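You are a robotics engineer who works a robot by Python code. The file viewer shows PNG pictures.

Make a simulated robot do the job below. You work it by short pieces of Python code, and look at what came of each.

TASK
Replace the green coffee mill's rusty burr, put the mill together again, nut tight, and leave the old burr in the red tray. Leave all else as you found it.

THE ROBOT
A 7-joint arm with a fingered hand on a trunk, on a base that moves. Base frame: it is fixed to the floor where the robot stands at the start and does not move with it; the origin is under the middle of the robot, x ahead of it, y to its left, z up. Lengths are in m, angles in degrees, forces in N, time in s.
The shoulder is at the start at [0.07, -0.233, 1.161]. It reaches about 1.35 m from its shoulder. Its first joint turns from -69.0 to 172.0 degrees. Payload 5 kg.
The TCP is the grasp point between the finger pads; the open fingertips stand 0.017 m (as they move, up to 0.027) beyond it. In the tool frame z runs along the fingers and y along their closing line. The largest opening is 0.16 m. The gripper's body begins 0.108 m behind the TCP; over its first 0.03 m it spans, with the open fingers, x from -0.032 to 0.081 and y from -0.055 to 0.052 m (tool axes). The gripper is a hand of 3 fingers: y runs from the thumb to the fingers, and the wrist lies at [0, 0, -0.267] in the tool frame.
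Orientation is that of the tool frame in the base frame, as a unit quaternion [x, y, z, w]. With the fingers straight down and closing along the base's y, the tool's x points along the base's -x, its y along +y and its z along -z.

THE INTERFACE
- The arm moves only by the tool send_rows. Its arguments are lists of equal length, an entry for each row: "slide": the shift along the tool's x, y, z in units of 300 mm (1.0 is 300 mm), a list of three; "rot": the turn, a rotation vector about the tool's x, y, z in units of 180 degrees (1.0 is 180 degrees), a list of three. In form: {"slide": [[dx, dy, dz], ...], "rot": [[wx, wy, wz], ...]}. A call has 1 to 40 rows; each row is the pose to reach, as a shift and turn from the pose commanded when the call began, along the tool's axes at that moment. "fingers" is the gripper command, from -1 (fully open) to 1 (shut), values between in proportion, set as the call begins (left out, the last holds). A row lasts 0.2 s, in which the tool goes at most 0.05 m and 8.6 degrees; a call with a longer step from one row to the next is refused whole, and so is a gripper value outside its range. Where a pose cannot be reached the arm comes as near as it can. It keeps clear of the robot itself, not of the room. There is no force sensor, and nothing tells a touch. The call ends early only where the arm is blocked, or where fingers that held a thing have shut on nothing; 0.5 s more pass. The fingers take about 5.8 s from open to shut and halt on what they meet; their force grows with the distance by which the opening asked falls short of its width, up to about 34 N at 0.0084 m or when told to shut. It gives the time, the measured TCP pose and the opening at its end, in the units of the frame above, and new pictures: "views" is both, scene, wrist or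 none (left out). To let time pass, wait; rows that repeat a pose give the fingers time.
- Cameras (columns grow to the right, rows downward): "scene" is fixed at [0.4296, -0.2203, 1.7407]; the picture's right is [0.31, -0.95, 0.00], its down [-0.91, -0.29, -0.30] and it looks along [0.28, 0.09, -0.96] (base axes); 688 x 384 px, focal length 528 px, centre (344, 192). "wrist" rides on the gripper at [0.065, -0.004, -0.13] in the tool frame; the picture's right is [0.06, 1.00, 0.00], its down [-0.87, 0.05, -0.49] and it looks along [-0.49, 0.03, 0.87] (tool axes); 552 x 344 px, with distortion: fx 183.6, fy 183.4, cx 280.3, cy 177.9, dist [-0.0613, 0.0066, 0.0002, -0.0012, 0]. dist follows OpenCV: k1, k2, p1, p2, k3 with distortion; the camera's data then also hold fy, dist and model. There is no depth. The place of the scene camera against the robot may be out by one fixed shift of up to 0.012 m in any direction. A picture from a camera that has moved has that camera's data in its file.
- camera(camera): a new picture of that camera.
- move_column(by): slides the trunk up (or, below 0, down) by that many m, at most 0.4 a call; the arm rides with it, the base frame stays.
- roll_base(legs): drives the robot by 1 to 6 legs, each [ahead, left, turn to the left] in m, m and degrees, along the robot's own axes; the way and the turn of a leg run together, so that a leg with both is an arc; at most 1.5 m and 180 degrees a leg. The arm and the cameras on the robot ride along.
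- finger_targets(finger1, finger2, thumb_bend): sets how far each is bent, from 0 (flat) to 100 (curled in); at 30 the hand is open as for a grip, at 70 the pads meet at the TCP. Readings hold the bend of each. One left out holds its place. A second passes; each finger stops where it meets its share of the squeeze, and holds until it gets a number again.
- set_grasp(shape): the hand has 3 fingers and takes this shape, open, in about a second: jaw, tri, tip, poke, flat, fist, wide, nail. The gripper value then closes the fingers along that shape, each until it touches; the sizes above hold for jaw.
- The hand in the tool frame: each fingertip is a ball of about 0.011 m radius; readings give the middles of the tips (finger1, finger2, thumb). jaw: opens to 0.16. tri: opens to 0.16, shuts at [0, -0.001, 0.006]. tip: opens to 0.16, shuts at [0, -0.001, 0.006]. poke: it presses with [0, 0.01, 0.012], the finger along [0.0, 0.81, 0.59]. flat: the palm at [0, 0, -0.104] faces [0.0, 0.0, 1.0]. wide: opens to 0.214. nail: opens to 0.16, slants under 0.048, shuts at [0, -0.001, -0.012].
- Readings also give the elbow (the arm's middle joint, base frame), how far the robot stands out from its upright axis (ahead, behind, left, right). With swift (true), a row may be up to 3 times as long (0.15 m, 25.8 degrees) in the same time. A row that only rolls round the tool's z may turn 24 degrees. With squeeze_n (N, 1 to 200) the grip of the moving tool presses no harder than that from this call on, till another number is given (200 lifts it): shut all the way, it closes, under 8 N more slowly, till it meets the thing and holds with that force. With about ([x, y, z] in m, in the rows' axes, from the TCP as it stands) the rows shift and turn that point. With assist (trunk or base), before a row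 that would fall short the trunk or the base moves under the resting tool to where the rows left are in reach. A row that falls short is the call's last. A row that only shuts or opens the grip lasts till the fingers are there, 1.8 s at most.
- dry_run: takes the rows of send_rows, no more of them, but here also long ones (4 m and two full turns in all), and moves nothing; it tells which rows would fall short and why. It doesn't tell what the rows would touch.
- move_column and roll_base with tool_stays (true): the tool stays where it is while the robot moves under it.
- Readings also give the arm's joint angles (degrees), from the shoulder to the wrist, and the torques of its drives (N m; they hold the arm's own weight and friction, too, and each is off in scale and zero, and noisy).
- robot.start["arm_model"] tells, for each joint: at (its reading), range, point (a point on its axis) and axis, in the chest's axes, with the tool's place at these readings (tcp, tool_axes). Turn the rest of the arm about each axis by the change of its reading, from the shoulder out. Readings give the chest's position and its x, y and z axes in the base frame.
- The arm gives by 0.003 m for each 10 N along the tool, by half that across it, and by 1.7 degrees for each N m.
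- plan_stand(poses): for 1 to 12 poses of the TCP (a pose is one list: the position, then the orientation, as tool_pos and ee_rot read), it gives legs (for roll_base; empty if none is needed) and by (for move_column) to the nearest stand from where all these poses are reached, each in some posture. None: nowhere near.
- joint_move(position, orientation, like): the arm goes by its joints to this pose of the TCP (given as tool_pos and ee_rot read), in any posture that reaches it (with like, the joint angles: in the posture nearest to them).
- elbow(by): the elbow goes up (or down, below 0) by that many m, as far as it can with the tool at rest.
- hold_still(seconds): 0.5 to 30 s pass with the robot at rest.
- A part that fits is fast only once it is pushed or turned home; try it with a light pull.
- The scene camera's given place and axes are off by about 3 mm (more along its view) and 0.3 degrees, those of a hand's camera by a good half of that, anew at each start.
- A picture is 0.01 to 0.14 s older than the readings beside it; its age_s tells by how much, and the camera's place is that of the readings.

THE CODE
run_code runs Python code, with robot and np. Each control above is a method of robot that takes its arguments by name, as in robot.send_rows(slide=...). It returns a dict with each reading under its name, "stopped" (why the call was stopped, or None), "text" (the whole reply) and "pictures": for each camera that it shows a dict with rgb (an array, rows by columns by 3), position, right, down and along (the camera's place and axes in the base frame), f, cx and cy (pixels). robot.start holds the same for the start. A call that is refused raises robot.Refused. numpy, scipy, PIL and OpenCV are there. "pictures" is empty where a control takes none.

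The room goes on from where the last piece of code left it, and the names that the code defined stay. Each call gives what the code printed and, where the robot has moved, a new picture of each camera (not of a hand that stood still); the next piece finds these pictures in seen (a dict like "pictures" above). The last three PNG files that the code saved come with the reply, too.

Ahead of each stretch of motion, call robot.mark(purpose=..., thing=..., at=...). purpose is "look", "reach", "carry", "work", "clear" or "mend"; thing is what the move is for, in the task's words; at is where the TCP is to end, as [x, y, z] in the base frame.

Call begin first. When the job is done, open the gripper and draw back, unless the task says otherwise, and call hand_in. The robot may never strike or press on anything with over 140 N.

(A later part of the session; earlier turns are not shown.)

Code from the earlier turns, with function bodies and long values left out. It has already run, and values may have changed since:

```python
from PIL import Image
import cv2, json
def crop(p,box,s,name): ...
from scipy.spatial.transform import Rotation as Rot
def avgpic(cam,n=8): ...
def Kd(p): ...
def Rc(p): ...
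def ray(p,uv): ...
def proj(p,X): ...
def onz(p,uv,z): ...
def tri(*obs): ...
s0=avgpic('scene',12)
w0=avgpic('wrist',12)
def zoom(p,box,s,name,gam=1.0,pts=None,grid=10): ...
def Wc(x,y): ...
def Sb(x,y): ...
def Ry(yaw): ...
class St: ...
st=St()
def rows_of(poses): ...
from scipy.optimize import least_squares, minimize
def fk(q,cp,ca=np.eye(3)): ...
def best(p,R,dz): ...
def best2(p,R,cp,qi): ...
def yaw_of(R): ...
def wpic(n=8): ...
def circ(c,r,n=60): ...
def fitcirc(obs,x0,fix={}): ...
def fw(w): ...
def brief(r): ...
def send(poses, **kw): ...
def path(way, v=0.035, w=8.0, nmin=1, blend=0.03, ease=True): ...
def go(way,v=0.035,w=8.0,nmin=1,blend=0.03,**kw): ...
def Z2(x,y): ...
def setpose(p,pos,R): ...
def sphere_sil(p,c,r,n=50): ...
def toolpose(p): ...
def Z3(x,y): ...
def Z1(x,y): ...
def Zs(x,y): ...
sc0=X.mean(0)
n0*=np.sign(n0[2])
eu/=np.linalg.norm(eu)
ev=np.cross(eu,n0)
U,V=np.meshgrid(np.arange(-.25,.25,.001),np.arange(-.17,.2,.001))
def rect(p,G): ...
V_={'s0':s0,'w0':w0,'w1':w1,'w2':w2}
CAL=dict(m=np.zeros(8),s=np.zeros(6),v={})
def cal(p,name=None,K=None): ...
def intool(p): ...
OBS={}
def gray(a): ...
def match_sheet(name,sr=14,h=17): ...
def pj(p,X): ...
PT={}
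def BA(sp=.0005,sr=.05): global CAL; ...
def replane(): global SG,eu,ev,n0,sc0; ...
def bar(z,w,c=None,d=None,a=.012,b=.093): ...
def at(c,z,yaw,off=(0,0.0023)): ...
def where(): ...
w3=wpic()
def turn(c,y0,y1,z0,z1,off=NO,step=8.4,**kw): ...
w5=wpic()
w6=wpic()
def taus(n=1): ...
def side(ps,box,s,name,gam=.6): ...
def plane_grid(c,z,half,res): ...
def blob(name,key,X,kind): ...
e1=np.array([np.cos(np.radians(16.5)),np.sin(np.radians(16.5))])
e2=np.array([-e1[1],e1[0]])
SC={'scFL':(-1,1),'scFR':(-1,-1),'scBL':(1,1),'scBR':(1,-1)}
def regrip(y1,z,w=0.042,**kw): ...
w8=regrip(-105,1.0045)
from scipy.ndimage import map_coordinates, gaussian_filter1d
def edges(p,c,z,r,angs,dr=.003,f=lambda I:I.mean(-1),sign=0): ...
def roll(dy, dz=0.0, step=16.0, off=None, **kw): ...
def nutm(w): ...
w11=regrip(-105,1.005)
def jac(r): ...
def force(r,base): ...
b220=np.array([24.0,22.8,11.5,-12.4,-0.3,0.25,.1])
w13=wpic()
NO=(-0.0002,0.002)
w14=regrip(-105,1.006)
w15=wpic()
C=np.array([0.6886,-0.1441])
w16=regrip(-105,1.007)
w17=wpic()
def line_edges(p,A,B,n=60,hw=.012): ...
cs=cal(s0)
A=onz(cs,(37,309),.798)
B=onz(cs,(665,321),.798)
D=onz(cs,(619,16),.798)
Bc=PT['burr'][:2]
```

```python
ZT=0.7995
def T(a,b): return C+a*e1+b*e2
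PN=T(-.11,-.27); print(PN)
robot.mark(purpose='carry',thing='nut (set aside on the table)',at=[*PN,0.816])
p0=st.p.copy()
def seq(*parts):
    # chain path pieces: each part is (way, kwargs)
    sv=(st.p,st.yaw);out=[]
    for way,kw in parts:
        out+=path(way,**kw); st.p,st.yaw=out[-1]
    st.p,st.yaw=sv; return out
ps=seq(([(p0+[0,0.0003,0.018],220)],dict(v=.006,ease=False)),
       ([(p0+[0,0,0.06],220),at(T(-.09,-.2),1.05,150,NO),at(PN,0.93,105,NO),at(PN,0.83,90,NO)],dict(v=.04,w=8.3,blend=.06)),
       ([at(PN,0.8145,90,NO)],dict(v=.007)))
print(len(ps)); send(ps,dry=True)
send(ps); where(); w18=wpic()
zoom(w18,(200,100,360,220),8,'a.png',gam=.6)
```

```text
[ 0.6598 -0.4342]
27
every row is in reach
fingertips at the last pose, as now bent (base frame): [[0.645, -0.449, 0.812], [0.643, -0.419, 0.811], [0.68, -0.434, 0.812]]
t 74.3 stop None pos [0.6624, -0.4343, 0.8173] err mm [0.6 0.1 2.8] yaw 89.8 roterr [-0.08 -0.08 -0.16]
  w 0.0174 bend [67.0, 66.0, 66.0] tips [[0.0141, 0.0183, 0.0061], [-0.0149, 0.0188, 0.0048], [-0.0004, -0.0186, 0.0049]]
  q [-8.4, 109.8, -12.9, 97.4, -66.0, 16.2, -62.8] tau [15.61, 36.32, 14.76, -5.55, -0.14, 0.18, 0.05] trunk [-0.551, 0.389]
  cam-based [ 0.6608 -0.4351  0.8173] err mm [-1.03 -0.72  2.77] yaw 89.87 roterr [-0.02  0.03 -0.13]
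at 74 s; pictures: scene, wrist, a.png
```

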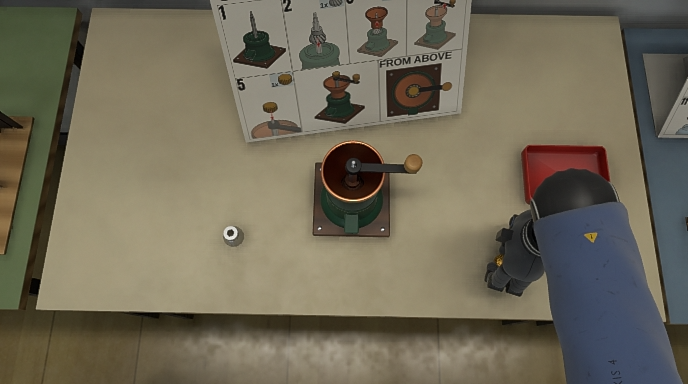

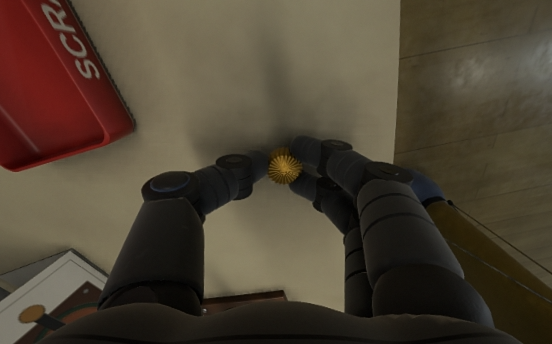

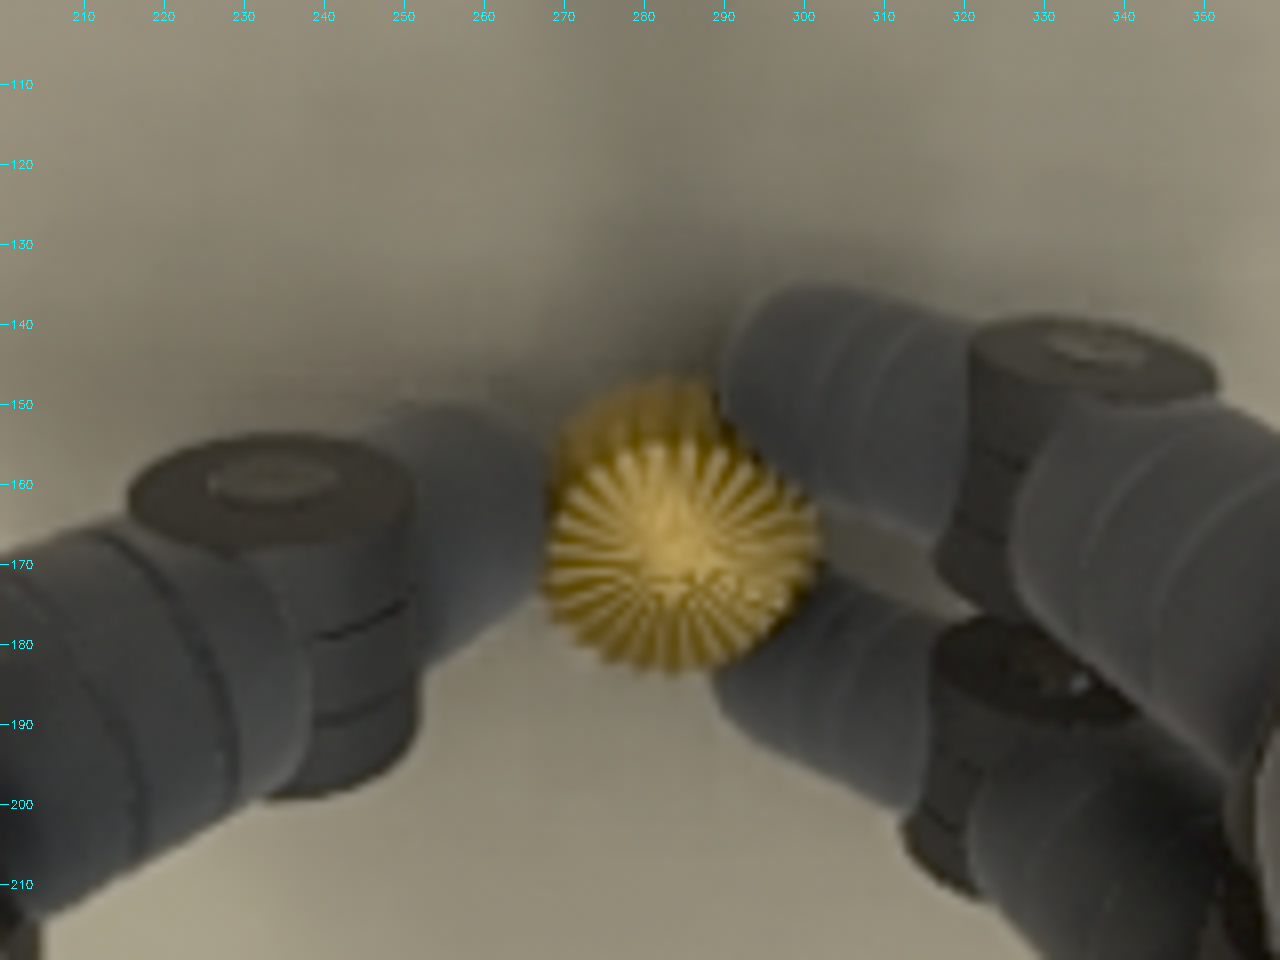

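```python
b=np.array(st.last['joint torques'])
send([(st.p+[0,0,-0.0025],90)]); where(); F=force(st.last,b)
s2=avgpic('scene',12); zoom(s2,(335,148,425,195),15,'b.png',gam=.5,grid=5)
```

```text
t 74.8 stop None pos [0.6617, -0.4343, 0.8182] err mm [-0.1  0.1  6.2] yaw 89.8 roterr [-0.16 -0.16 -0.16]
  w 0.018 bend [67.0, 66.0, 66.0] tips [[0.0146, 0.0167, 0.0059], [-0.0149, 0.0188, 0.0048], [0.0003, -0.018, 0.0042]]
  q [-8.6, 109.7, -12.7, 97.3, -65.9, 16.1, -62.8] tau [14.0, 34.09, 12.69, -4.49, -0.09, 0.12, 0.05] trunk [-0.551, 0.389]
  cam-based [ 0.6615 -0.4351  0.8168] err mm [-0.35 -0.69  4.79] yaw 89.85 roterr [-0.1  -0.04 -0.15]
  force on thing [ 0.2 -0.1 -4.5]
at 75 s; pictures: scene, wrist, b.png
```

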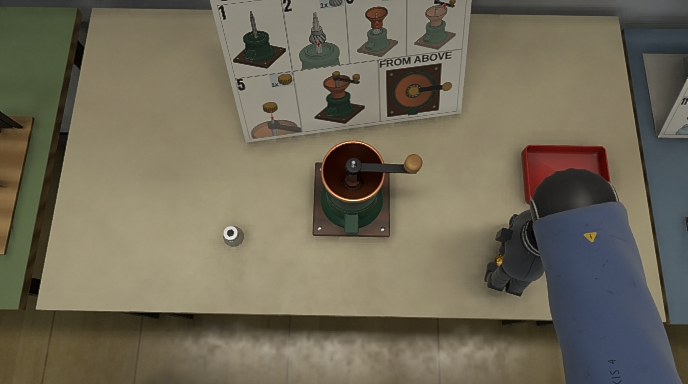

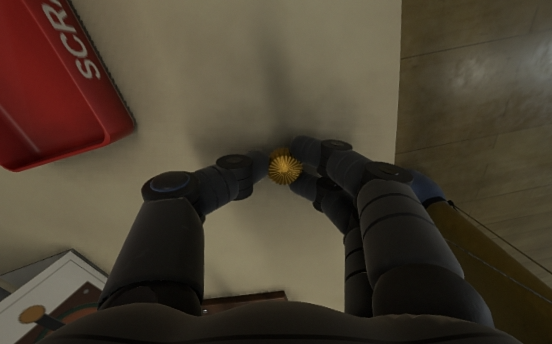

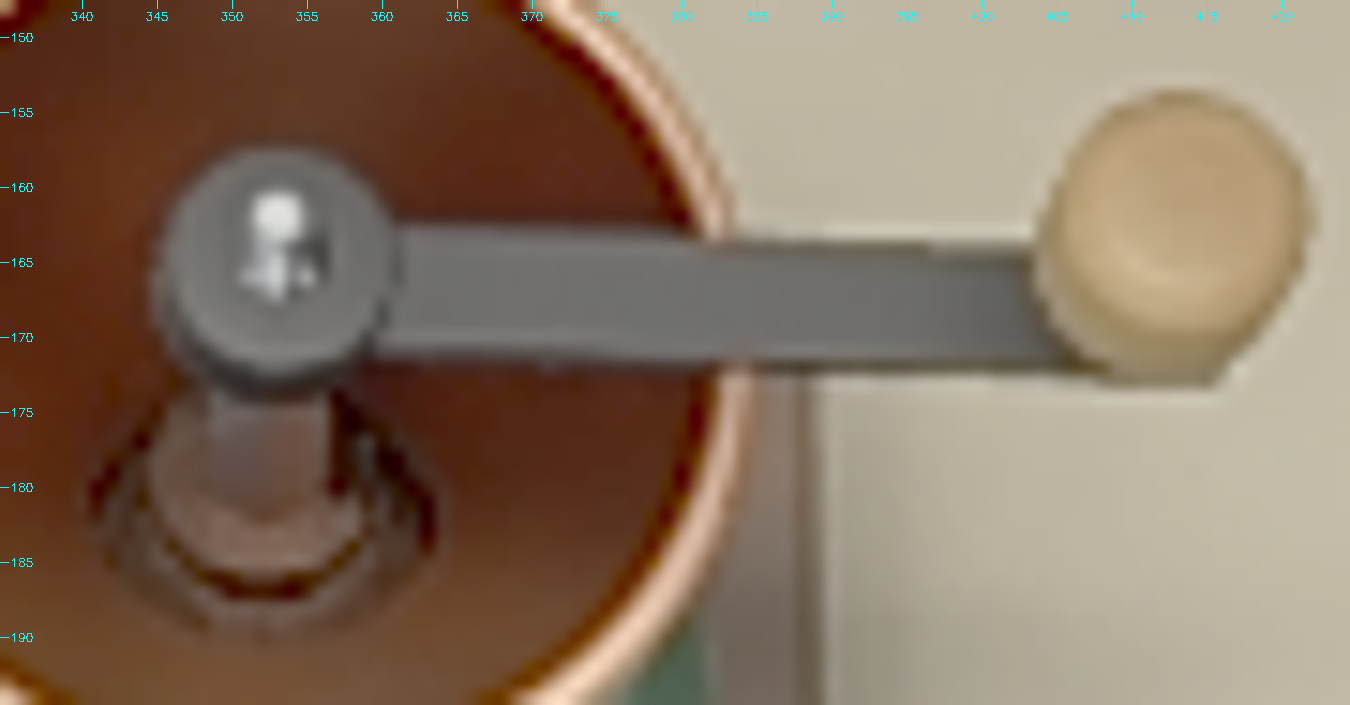

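```python
robot.mark(purpose='clear',thing='nut',at=[*PN,0.82])
send([(st.p+[0,0,0.002],90)]*3,fingers=fw(0.042)); w19=wpic()
zoom(w19,(200,100,360,220),6,'a.png',gam=.6)
robot.mark(purpose='reach',thing='crank',at=[*C,0.996])
HO=(0,0.004)
ps=seq(([(st.p+[0,0,0.02],90)],dict(v=.01,ease=False)),([at(PN,0.93,70,NO),at(T(-.08,-.19),1.07,25,NO),at(T(-.01,-.02),1.06,-35,HO),at(C,1.03,-47,HO)],dict(v=.04,w=8.3,blend=.06)))
send(ps); where(); w20=wpic()
M=np.vstack([circ((*C,.992),.011),circ((*C,1.0),.0025,12),circ((*C,0.964),.05,120),bar(.982,.012)])
zoom(w20,(250,115,315,175),16,'b.png',gam=.5,pts=proj(cal(w20),M),grid=5)
```

```text
t 75.9 stop None pos [0.6618, -0.4344, 0.8185] err mm [-0.   0.   4.5] yaw 90.0 roterr [-0.   -0.16  0.  ]
  w 0.0464 bend [59.0, 59.0, 58.0] tips [[0.0152, 0.0317, 0.0058], [-0.0151, 0.033, 0.0061], [-0.0004, -0.0334, 0.0039]]
  q [-8.4, 109.8, -12.8, 97.3, -65.9, 16.3, -62.9] tau [14.74, 35.26, 12.95, -4.83, -0.7, 0.39, 0.1] trunk [-0.551, 0.389]
t 80.3 stop None pos [0.6856, -0.1459, 1.0301] err mm [-0.1  0.9  0.1] yaw -46.8 roterr [-0.21  0.09  0.23]
  w 0.0425 bend [59.0, 59.0, 60.0] tips [[0.0152, 0.0317, 0.0058], [-0.0157, 0.0325, 0.0058], [-0.0008, -0.0331, 0.0056]]
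  q [-20.2, 129.5, 17.5, 109.4, -69.4, 31.3, 102.2] tau [23.81, 24.04, 13.11, -11.05, -0.27, 0.09, 0.1] trunk [-0.551, 0.389]
  cam-based [ 0.684  -0.1476  1.0318] err mm [-1.67 -0.77  1.83] yaw -46.84 roterr [-0.36 -0.05  0.16]
at 80 s; pictures: scene, wrist, a.png, b.png
```

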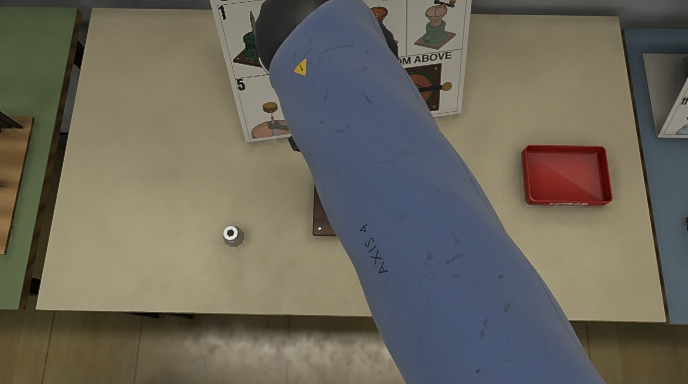

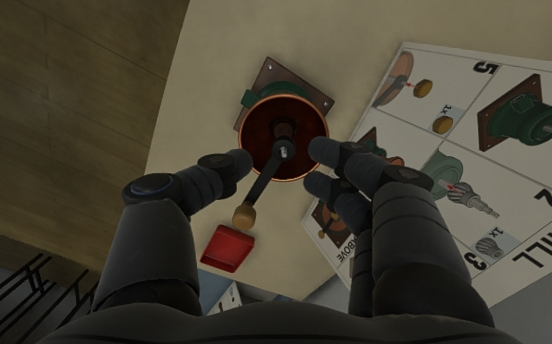

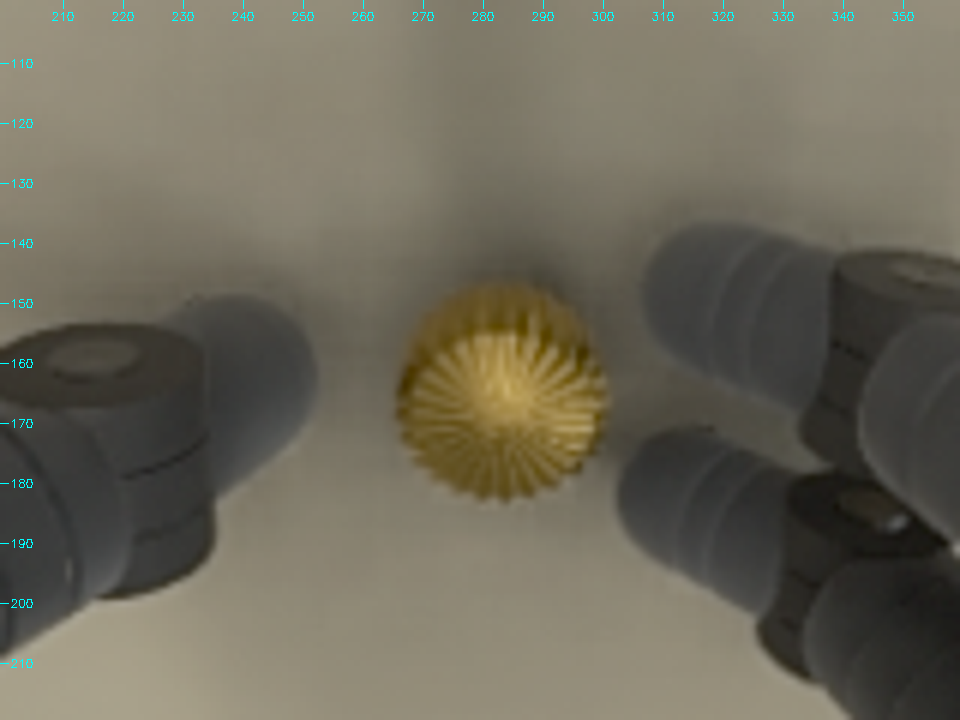

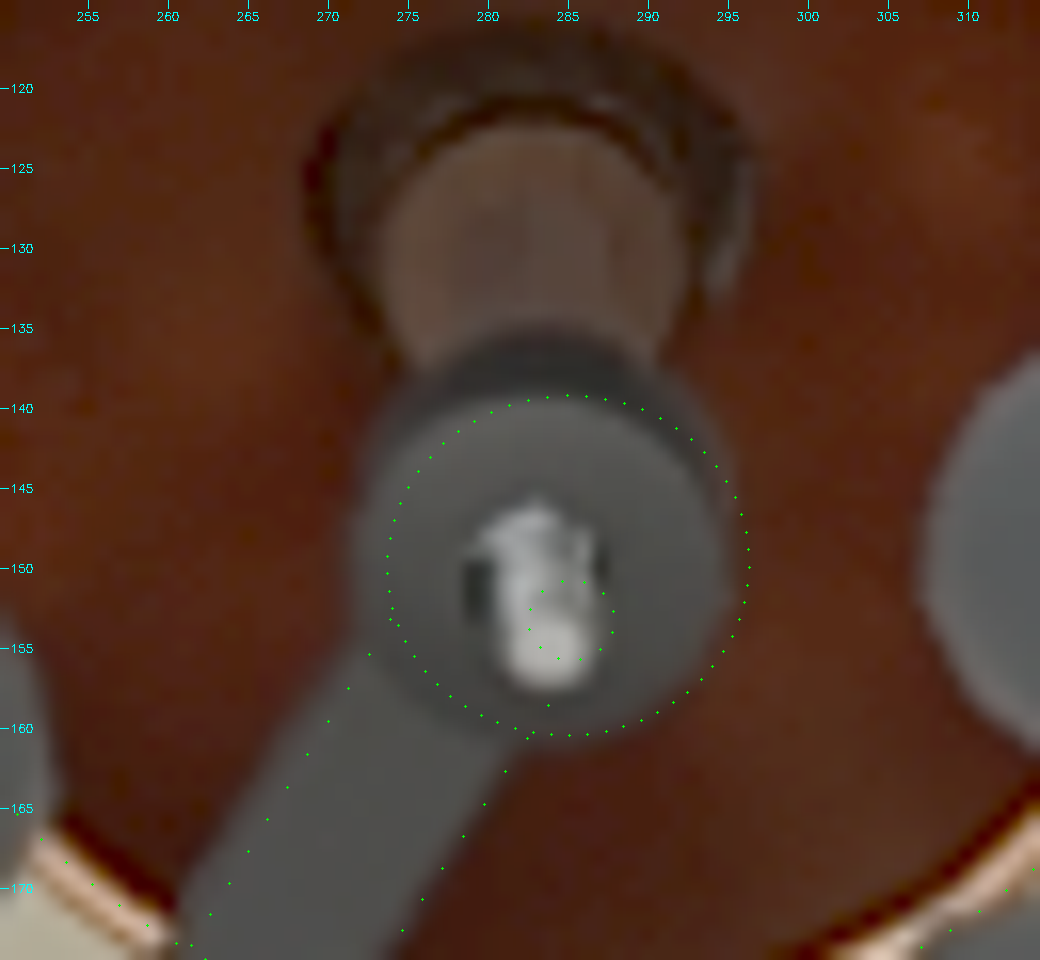

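```python
C0=np.array([0.6886,-0.1444]); C=C0.copy()
for k,(a,b) in SC.items(): PT[k]=np.r_[C+.0573*(a*e1+b*e2),.8105]
print({k:PT[k] for k in SC}); replane()
USE=['burr']+list(SC)
def loc(p,verbose=True):
    V_['t']=p; CAL['v']['t']=np.zeros(6)
    for it in range(2):
        for k in [k for k in OBS if k[0]=='t']: del OBS[k]
        match_sheet('t',7 if it==0 else 4)
        for k in USE:
            X=blob('t',k,PT[k],'hole' if k=='burr' else 'screw')
            if X is not None and np.linalg.norm(X-PT[k])>(.003 if it==0 else .0012): del OBS[('t',k)]
        ks=[k for n,k in OBS if n=='t' and k in PT]
        if not ks: break
        X=np.array([PT[k] for k in ks]);uv=np.array([OBS[('t',k)][0] for k in ks]);s=np.array([OBS[('t',k)][1] for k in ks])
        def res(x):
            CAL['v']['t']=x*1e-3; return np.r_[x/np.r_[[.8]*3,[1.5]*3],((pj(cal(p,'t'),X)-uv)/s[:,None]).ravel()]
        r=least_squares(res,np.zeros(6),loss='cauchy',f_scale=1.5); res(r.x)
    q=cal(p,'t'); del V_['t']
    for k in [k for k in OBS if k[0]=='t']: del OBS[k]
    if verbose: print('  loc n',len(ks),[k for k in ks if k[0]!='f'],'P',q['P'],'vs cmd mm',((q['P']-p['cp'])*1000).round(2),'rot',np.degrees(Rot.from_matrix(q['R']@p['cR'].T).as_rotvec()).round(2),'rms',np.sqrt(np.mean(r.fun**2)).round(2) if ks else None)
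    return q
q20=loc(w20)
for w in (w3,w8,w11,w14,w16,w17): loc(w)
print(tri((q20,(283.8,155.2)),(cal(s2),(353.1,161.8))))
M=np.vstack([circ((*C,.992),.011),circ((*C,.979),.011),circ((*C,1.002),.0025,12),circ((*C,0.964),.05,120),bar(.982,.012)])
zoom(w20,(250,115,315,175),16,'b.png',gam=.5,pts=proj(q20,M),grid=5)
I=rect(q20,sc0+cv2.resize(U,None,fx=3,fy=3)[...,None]*eu+cv2.resize(V,None,fx=3,fy=3)[...,None]*ev)[0]
Image.fromarray(np.clip(I*2,0,255).astype(np.uint8)).crop((0,0,1000,1000)).save('a.png')
```

```text
{'scFL': array([ 0.6174, -0.1057,  0.8105]), 'scFR': array([ 0.6499, -0.2156,  0.8105]), 'scBL': array([ 0.7273, -0.0732,  0.8105]), 'scBR': array([ 0.7598, -0.1831,  0.8105])}
  loc n 12 ['scFL', 'scBL'] P [ 0.6843 -0.1466  1.0311] vs cmd mm [-1.42  0.26  1.12] rot [-0.29 -0.02  0.17] rms 0.45
  loc n 16 ['scFL', 'scBL'] P [ 0.6856 -0.1437  1.0057] vs cmd mm [-0.52  0.49  1.68] rot [-0.15  0.38  0.09] rms 0.37
  loc n 16 ['scFL', 'scBL'] P [ 0.6858 -0.1432  1.0061] vs cmd mm [-0.71  0.17  1.59] rot [-0.06  0.34 -0.11] rms 0.3
code23:18: RuntimeWarning: invalid value encountered in divide
  X=(G*wv[...,None]).sum((0,1))/wv.sum(); G=plane_grid(X,X[2],.007 if kind=='screw' else .0105,.00025); I,uv=rect(p,G)
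numpy/_core/fromnumeric.py:3860: RuntimeWarning: Mean of empty slice.
  return _methods._mean(a, axis=axis, dtype=dtype,
numpy/_core/_methods.py:144: RuntimeWarning: invalid value encountered in divide
  ret = ret.dtype.type(ret / rcount)
Traceback (most recent call last):
  File "code34", line 25, in <module>
    for w in (w3,w8,w11,w14,w16,w17): loc(w)
                                      ~~~^^^
  File "code34", line 19, in loc
    r=least_squares(res,np.zeros(6),loss='cauchy',f_scale=1.5); res(r.x)
ValueError: Residuals are not finite in the initial point.
at 80 s; pictures: none, as the robot has not moved
```

```python
import warnings; warnings.filterwarnings('ignore')
_blob=blob
def blob(name,key,X,kind):
    try: Y=_blob(name,key,X,kind)
    except Exception: Y=None
    if Y is None or not np.all(np.isfinite(Y)): OBS.pop((name,key),None); return None
    return Y
for w in (w11,w14,w16,w17): loc(w)
print(tri((q20,(283.8,155.2)),(cal(s2),(353.1,161.8))))
M=np.vstack([circ((*C,.992),.011),circ((*C,.979),.011),circ((*C,1.002),.0025,12),circ((*C,0.964),.05,120),bar(.982,.012)])
zoom(w20,(250,115,315,175),16,'b.png',gam=.5,pts=proj(q20,M),grid=5)
I=rect(q20,sc0+cv2.resize(U,None,fx=3,fy=3)[...,None]*eu+cv2.resize(V,None,fx=3,fy=3)[...,None]*ev)[0]
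Image.fromarray(np.clip(I*2.2,0,255).astype(np.uint8)).crop((0,0,1000,1000)).save('a.png')
```

```text
loc n 16 ['scFL', 'scBL'] P [ 0.6859 -0.1429  1.0064] vs cmd mm [-0.63  0.53  1.38] rot [-0.05  0.37  0.02] rms 0.39
  loc n 17 ['scFL', 'scBL'] P [ 0.6858 -0.1436  1.0075] vs cmd mm [-0.92  0.11  1.51] rot [-0.04  0.3  -0.21] rms 0.52
  loc n 17 ['scFL', 'scBL'] P [ 0.6862 -0.1434  1.0089] vs cmd mm [-0.48 -0.02  1.88] rot [-0.3   0.28 -0.16] rms 0.34
  loc n 7 ['burr', 'scBL', 'scBR'] P [ 0.6869 -0.1418  1.0124] vs cmd mm [-0.52  0.64  1.86] rot [0.01 0.03 0.23] rms 0.35
(array([ 0.6887, -0.1448,  1.0013]), [4.48056737364014e-05, 4.4805673736382936e-05])
at 80 s; pictures: b.png, a.png
```

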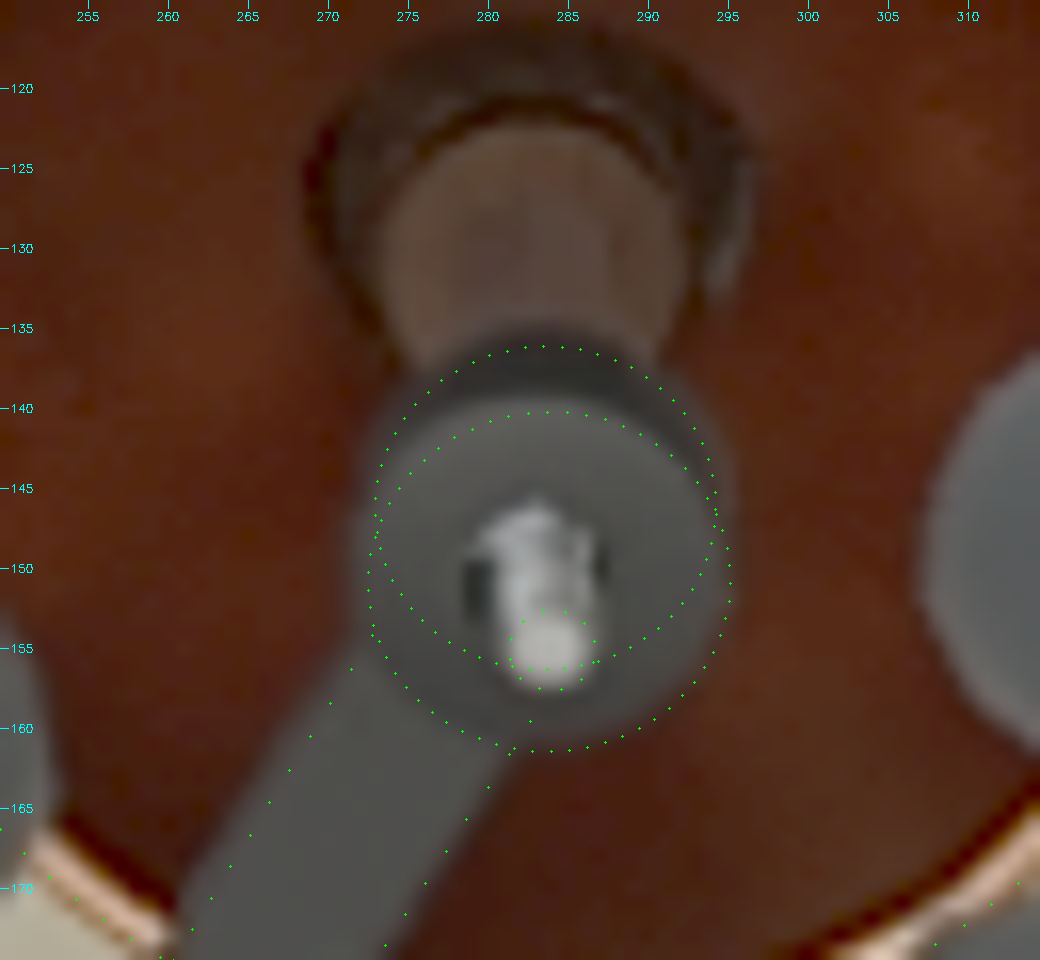

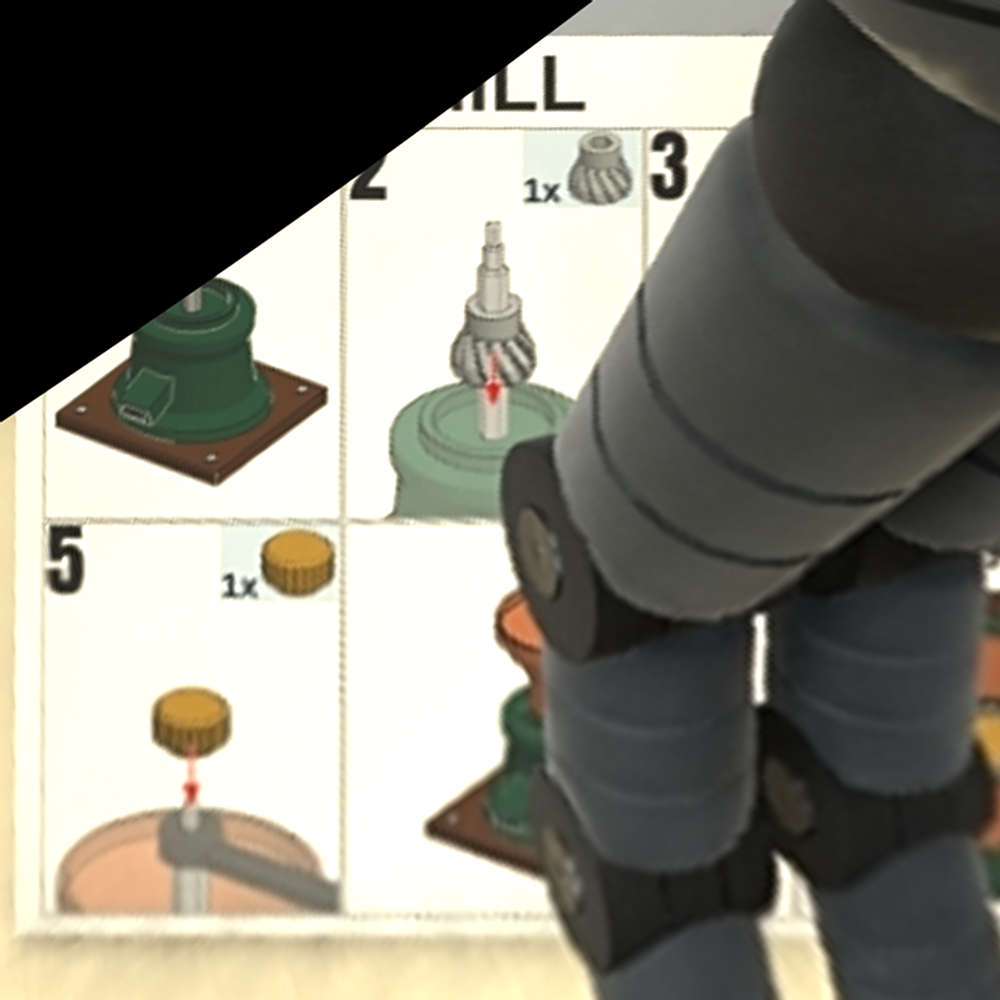

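```python
HO=(0,0.0034)
BI=np.array([-0.0009,0.0003,0.0014])   # actual minus commanded near the mill
def atb(c,z,yaw,off): 
    p,y=at(c,z,yaw,off); return p-BI,y
go([atb(C,0.992,-47,HO)],v=.015,fingers=fw(0.036)); w21=wpic(); q21=loc(w21); bC=np.array(st.last['joint torques'])
send([(st.p,st.yaw)]*2,fingers=1,squeeze_n=22); w22=wpic(); q22=loc(w22); force(st.last,bC)
side([w21,w22],(220,110,330,250),6.5,'a.png',gam=.5)
```

```text
t 81.5 stop None pos [0.6871, -0.1463, 0.9918] err mm [0.1 0.7 1.2] yaw -46.8 roterr [-0.21  0.09  0.23]
  w 0.0366 bend [61.0, 61.0, 61.0] tips [[0.0151, 0.0281, 0.006], [-0.0147, 0.0284, 0.0057], [-0.0004, -0.0294, 0.0037]]
  q [-22.7, 128.1, 17.1, 110.4, -67.1, 28.3, 103.4] tau [24.61, 23.9, 13.6, -9.85, -0.27, 0.09, 0.07] trunk [-0.551, 0.389]
  loc n 11 ['scFL', 'scBL'] P [ 0.6865 -0.1471  0.9928] vs cmd mm [-0.5  -0.06  2.16] rot [-0.28  0.09  0.31] rms 0.57
t 83.1 stop None pos [0.6871, -0.1463, 0.9918] err mm [0.1 0.7 1.2] yaw -47.2 roterr [-0.11  0.05 -0.18]
  w 0.0141 bend [68.0, 67.0, 66.0] tips [[0.0154, 0.0158, 0.0056], [-0.0151, 0.0157, 0.0065], [0.0001, -0.0178, 0.0036]]
  q [-22.7, 128.1, 17.2, 110.4, -67.2, 28.3, 103.8] tau [24.91, 24.08, 13.51, -10.28, -0.59, 0.16, 0.12] trunk [-0.551, 0.389]
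  loc n 10 ['scFL', 'scBL'] P [ 0.686  -0.1472  0.9921] vs cmd mm [-1.06 -0.23  1.54] rot [-0.1  -0.04 -0.18] rms 0.4
  force on thing [-0.7 -0.7  1. ]
at 83 s; pictures: scene, wrist, a.png
```

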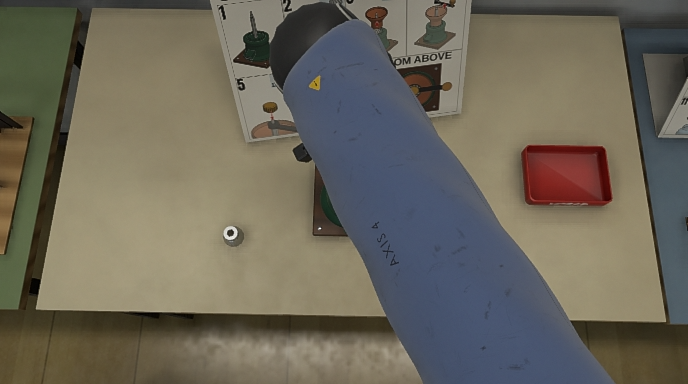

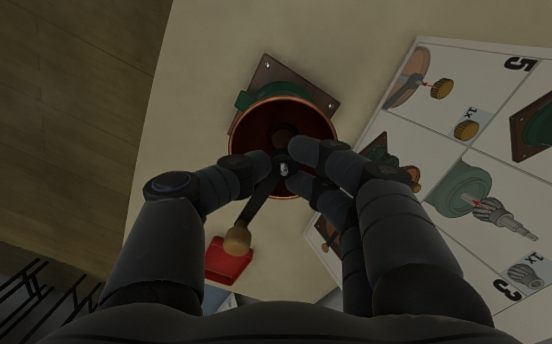

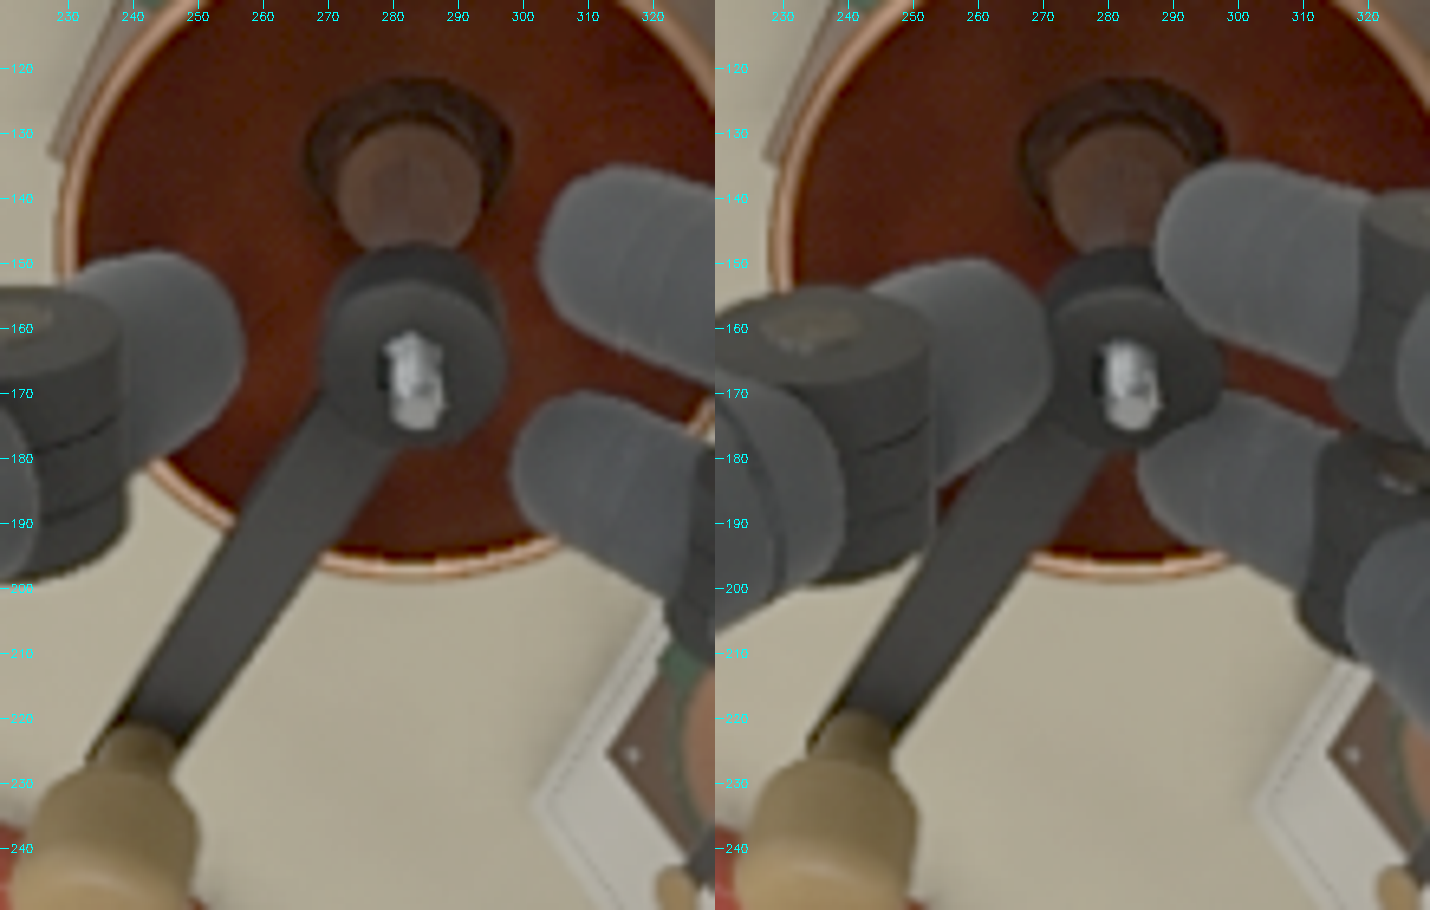

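```python
PCr=T(0,-.19)
robot.mark(purpose='carry',thing='crank (off the spindle, onto the table)',at=[*PCr,0.817])
crank_cmd=st.p.copy()
go([(st.p+[0,0,0.007],-47)],v=.003); force(st.last,bC); w23=wpic(); q23=loc(w23)
if abs(force(st.last,bC)[2])<6 and st.last['grip_width']>.009:
    go([(st.p+[0,0,0.028],-47)],v=.008); force(st.last,bC)
w24=wpic(); q24=loc(w24)
side([w23,w24],(220,110,330,270),6.5,'a.png',gam=.5)
```

```text
t 84.2 stop None pos [0.6869, -0.1474, 0.9995] err mm [-0.1 -0.4  1.9] yaw -47.2 roterr [-0.06  0.15 -0.18]
  w 0.0141 bend [68.0, 67.0, 66.0] tips [[0.0154, 0.0158, 0.0056], [-0.0151, 0.0157, 0.0065], [0.0001, -0.0178, 0.0036]]
  q [-22.3, 128.3, 17.3, 110.1, -67.5, 28.9, 103.6] tau [24.65, 24.61, 14.06, -10.09, -0.33, 0.39, 0.08] trunk [-0.551, 0.389]
  force on thing [-1.   0.4  1.1]
  loc n 10 ['scFL', 'scBL'] P [ 0.6861 -0.1473  0.9987] vs cmd mm [-0.92 -0.24  1.14] rot [-0.05 -0.01 -0.23] rms 0.49
  force on thing [-1.   0.4  1.1]
t 85.5 stop None pos [0.6869, -0.1463, 1.0278] err mm [-0.1  0.7  2.2] yaw -47.2 roterr [-0.06  0.15 -0.18]
  w 0.0134 bend [68.0, 67.0, 66.0] tips [[0.0149, 0.0143, 0.0062], [-0.0151, 0.0157, 0.0065], [0.0002, -0.0171, 0.0043]]
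  q [-20.5, 129.4, 17.4, 109.2, -69.1, 31.2, 102.5] tau [23.57, 24.64, 13.91, -11.6, -0.38, 0.21, 0.09] trunk [-0.551, 0.389]
  force on thing [-0.4 -0.1  0.7]
  loc n 10 ['scFL', 'scBL'] P [ 0.6861 -0.1467  1.0278] vs cmd mm [-0.93  0.27  2.25] rot [-0.11  0.1  -0.21] rms 0.45
at 86 s; pictures: scene, wrist, a.png
```

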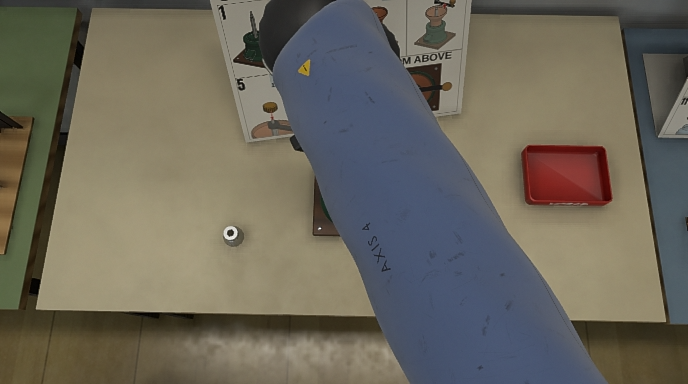

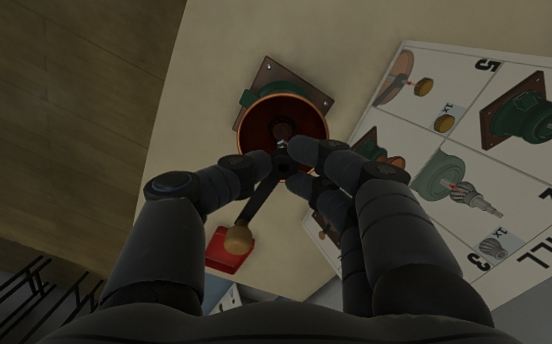

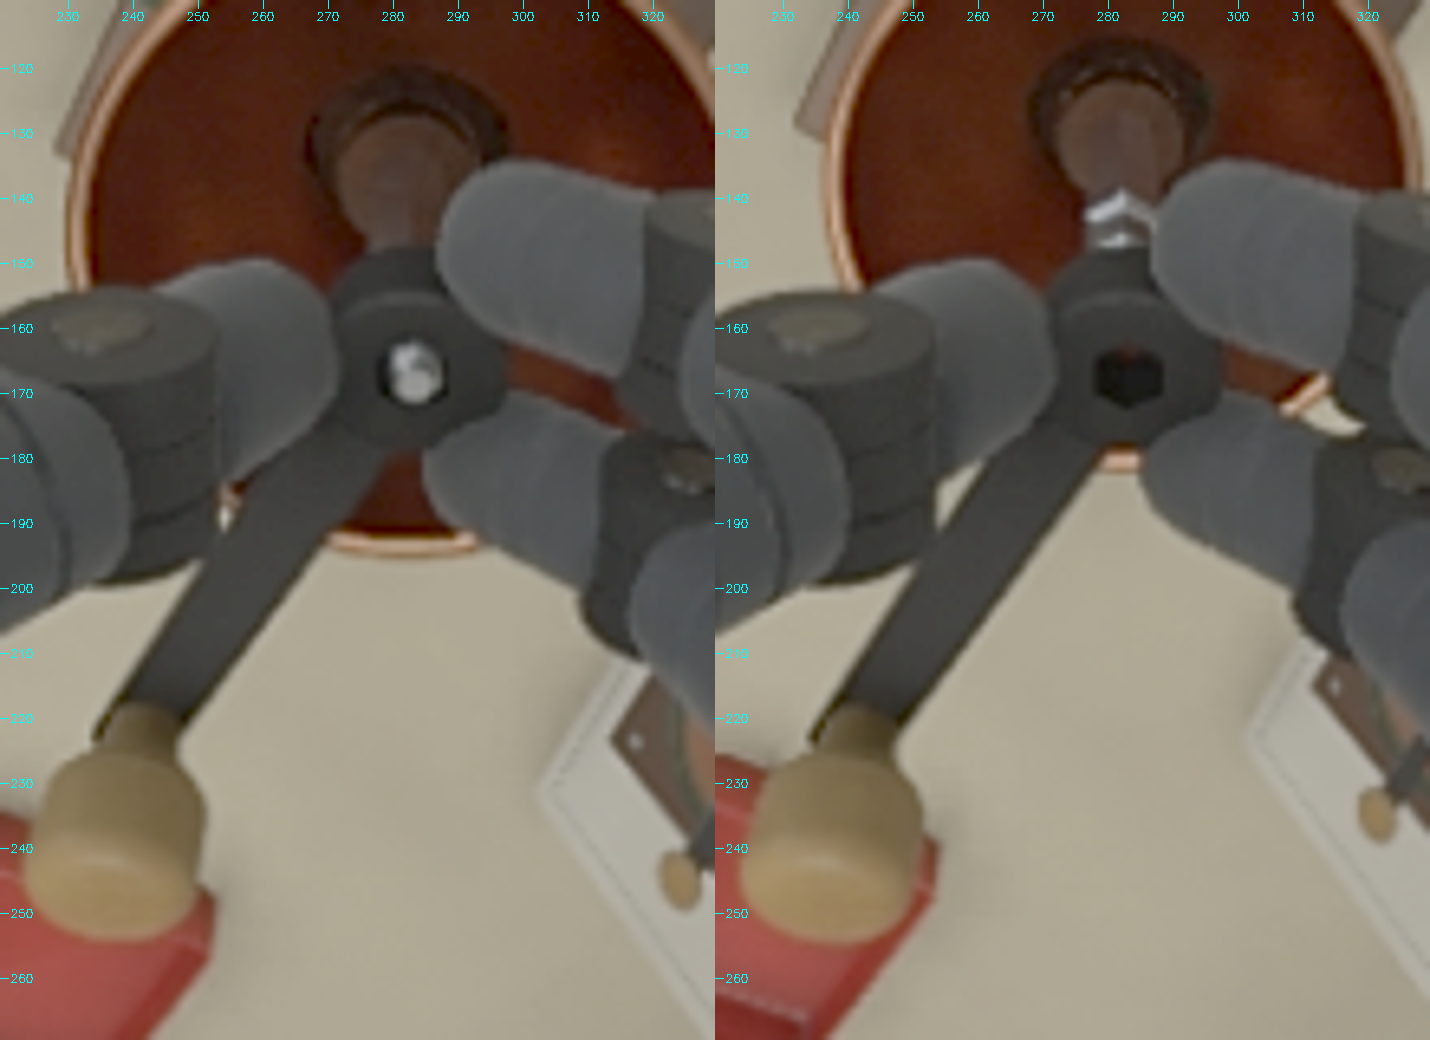

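```python
ps=seq(([at(T(0,-.03),1.04,-47,HO),at(PCr,1.04,-47,HO),at(PCr,0.83,-47,HO)],dict(v=.035,blend=.07)),([at(PCr,0.8135,-47,HO)],dict(v=.007)))
send(ps); where(); w25=wpic()
robot.mark(purpose='clear',thing='crank',at=[*PCr,0.82])
send([(st.p+[0,0,0.0007],-47)]*3,fingers=fw(0.125)); w26=wpic()
side([w25,w26],(220,110,330,270),6.5,'a.png',gam=.6)
```

```text
t 89.4 stop None pos [0.7409, -0.3282, 0.8189] err mm [0.8 0.7 5.4] yaw -47.2 roterr [-0.26 -0.01 -0.18]
  w 0.0137 bend [68.0, 68.0, 66.0] tips [[0.0149, 0.0143, 0.0062], [-0.0151, 0.0157, 0.0065], [0.0001, -0.018, 0.0032]]
  q [-32.2, 120.1, 4.6, 95.7, -56.5, 21.5, 86.6] tau [21.99, 26.33, 11.61, -7.78, -0.12, 0.0, 0.04] trunk [-0.551, 0.389]
  cam-based [ 0.7388 -0.3294  0.817 ] err mm [-1.32 -0.53  3.48] yaw -47.22 roterr [-0.24  0.01 -0.22]
t 91.9 stop None pos [0.7411, -0.327, 0.8191] err mm [1.  1.9 4.9] yaw -47.0 roterr [ 0.01 -0.26 -0.03]
  w 0.1077 bend [45.0, 45.0, 43.0] tips [[0.0147, 0.0601, 0.008], [-0.0147, 0.0603, 0.0084], [-0.0001, -0.0598, 0.0071]]
  q [-31.9, 119.9, 4.5, 95.7, -56.5, 21.6, 86.4] tau [19.38, 26.28, 10.78, -6.01, 0.14, -0.02, 0.18] trunk [-0.551, 0.389]
at 92 s; pictures: scene, wrist, a.png
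```

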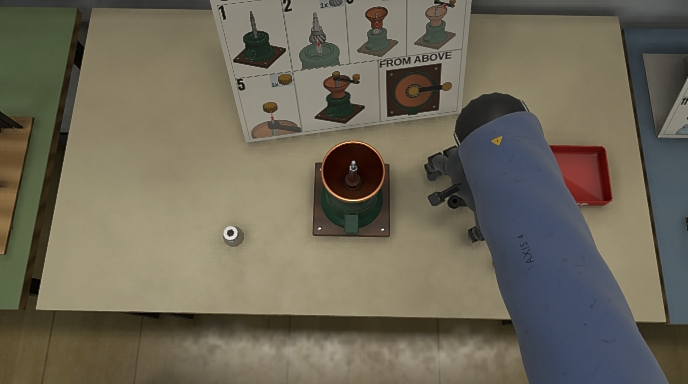

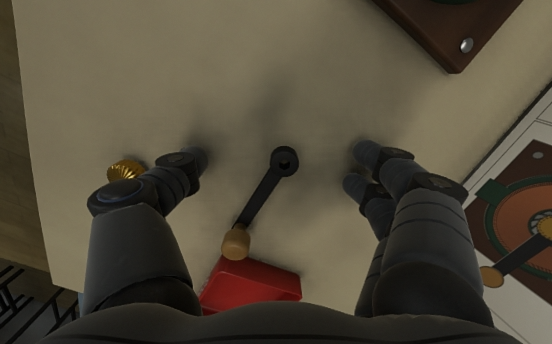

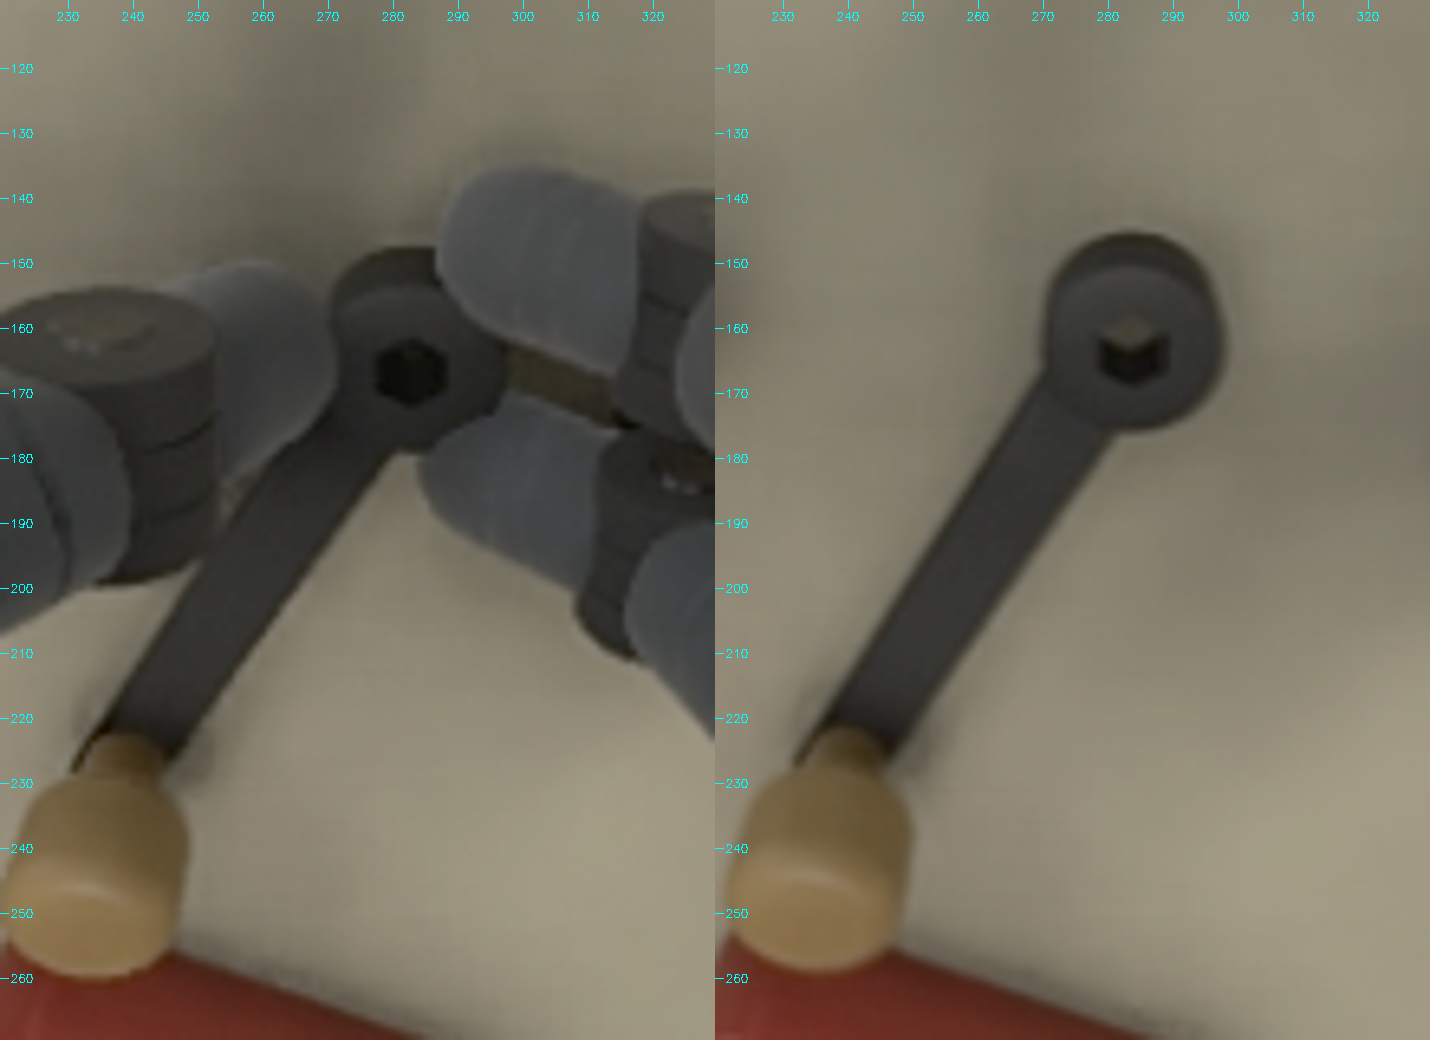

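```python
robot.mark(purpose='reach',thing='hopper',at=[*C,0.9685])
PO=(0,0.001)
ps=seq(([(st.p+[0,0,0.015],-47)],dict(v=.015,ease=False)),([at(PCr,1.07,-47,PO),atb(C,1.07,-47,PO),atb(C,0.995,-47,PO)],dict(v=.04,blend=.05)))
print(np.array([np.r_[np.linalg.norm(p[:2]-C),p[2]] for p,y in ps]))
send(ps); w27=wpic(); q27=loc(w27)
M=np.vstack([circ((*C,1.0015),.0025,12),circ((*C,0.964),.05,120),circ((*C,.9135),.012,40)])
zoom(w27,(255,110,315,185),14,'a.png',gam=.5,pts=proj(q27,M),grid=5)
Mh=np.vstack([circ((*C,0.964),.05,100),circ((*C,.918),.025),circ((*C,.888),.025),circ((*C,.883),.044)])
zoom(w0,(440,150,530,240),11,'b.png',gam=.6,pts=proj(cal(w0,'w0'),Mh))
```

```text
[[0.1915 0.8292]
 [0.1915 0.848 ]
 [0.1913 0.8855]
 [0.1911 0.923 ]
 [0.1909 0.9605]
 [0.1908 0.9981]
 [0.189  1.0355]
 [0.1675 1.0644]
 [0.1308 1.0696]
 [0.0932 1.0693]
 [0.0557 1.069 ]
 [0.0189 1.0632]
 [0.001  1.033 ]
 [0.001  1.0067]
 [0.001  0.9936]]
t 95.7 stop None pos [0.6887, -0.1447, 0.9949] err mm [-0.1  0.7  1.3] yaw -47.3 roterr [-0.27  0.24 -0.29]
  w 0.1274 bend [39.0, 38.0, 38.0] tips [[0.0149, 0.0727, 0.0058], [-0.0149, 0.0743, 0.006], [-0.0006, -0.0753, 0.005]]
  q [-22.0, 130.1, 15.1, 110.4, -64.8, 29.5, 104.6] tau [25.01, 23.63, 13.68, -10.49, -0.25, 0.08, 0.09] trunk [-0.551, 0.389]
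  loc n 13 ['scFL', 'scBL'] P [ 0.6869 -0.1451  0.9948] vs cmd mm [-1.82  0.29  1.21] rot [-0.21  0.06 -0.27] rms 0.41
at 96 s; pictures: scene, wrist, a.png, b.png
```

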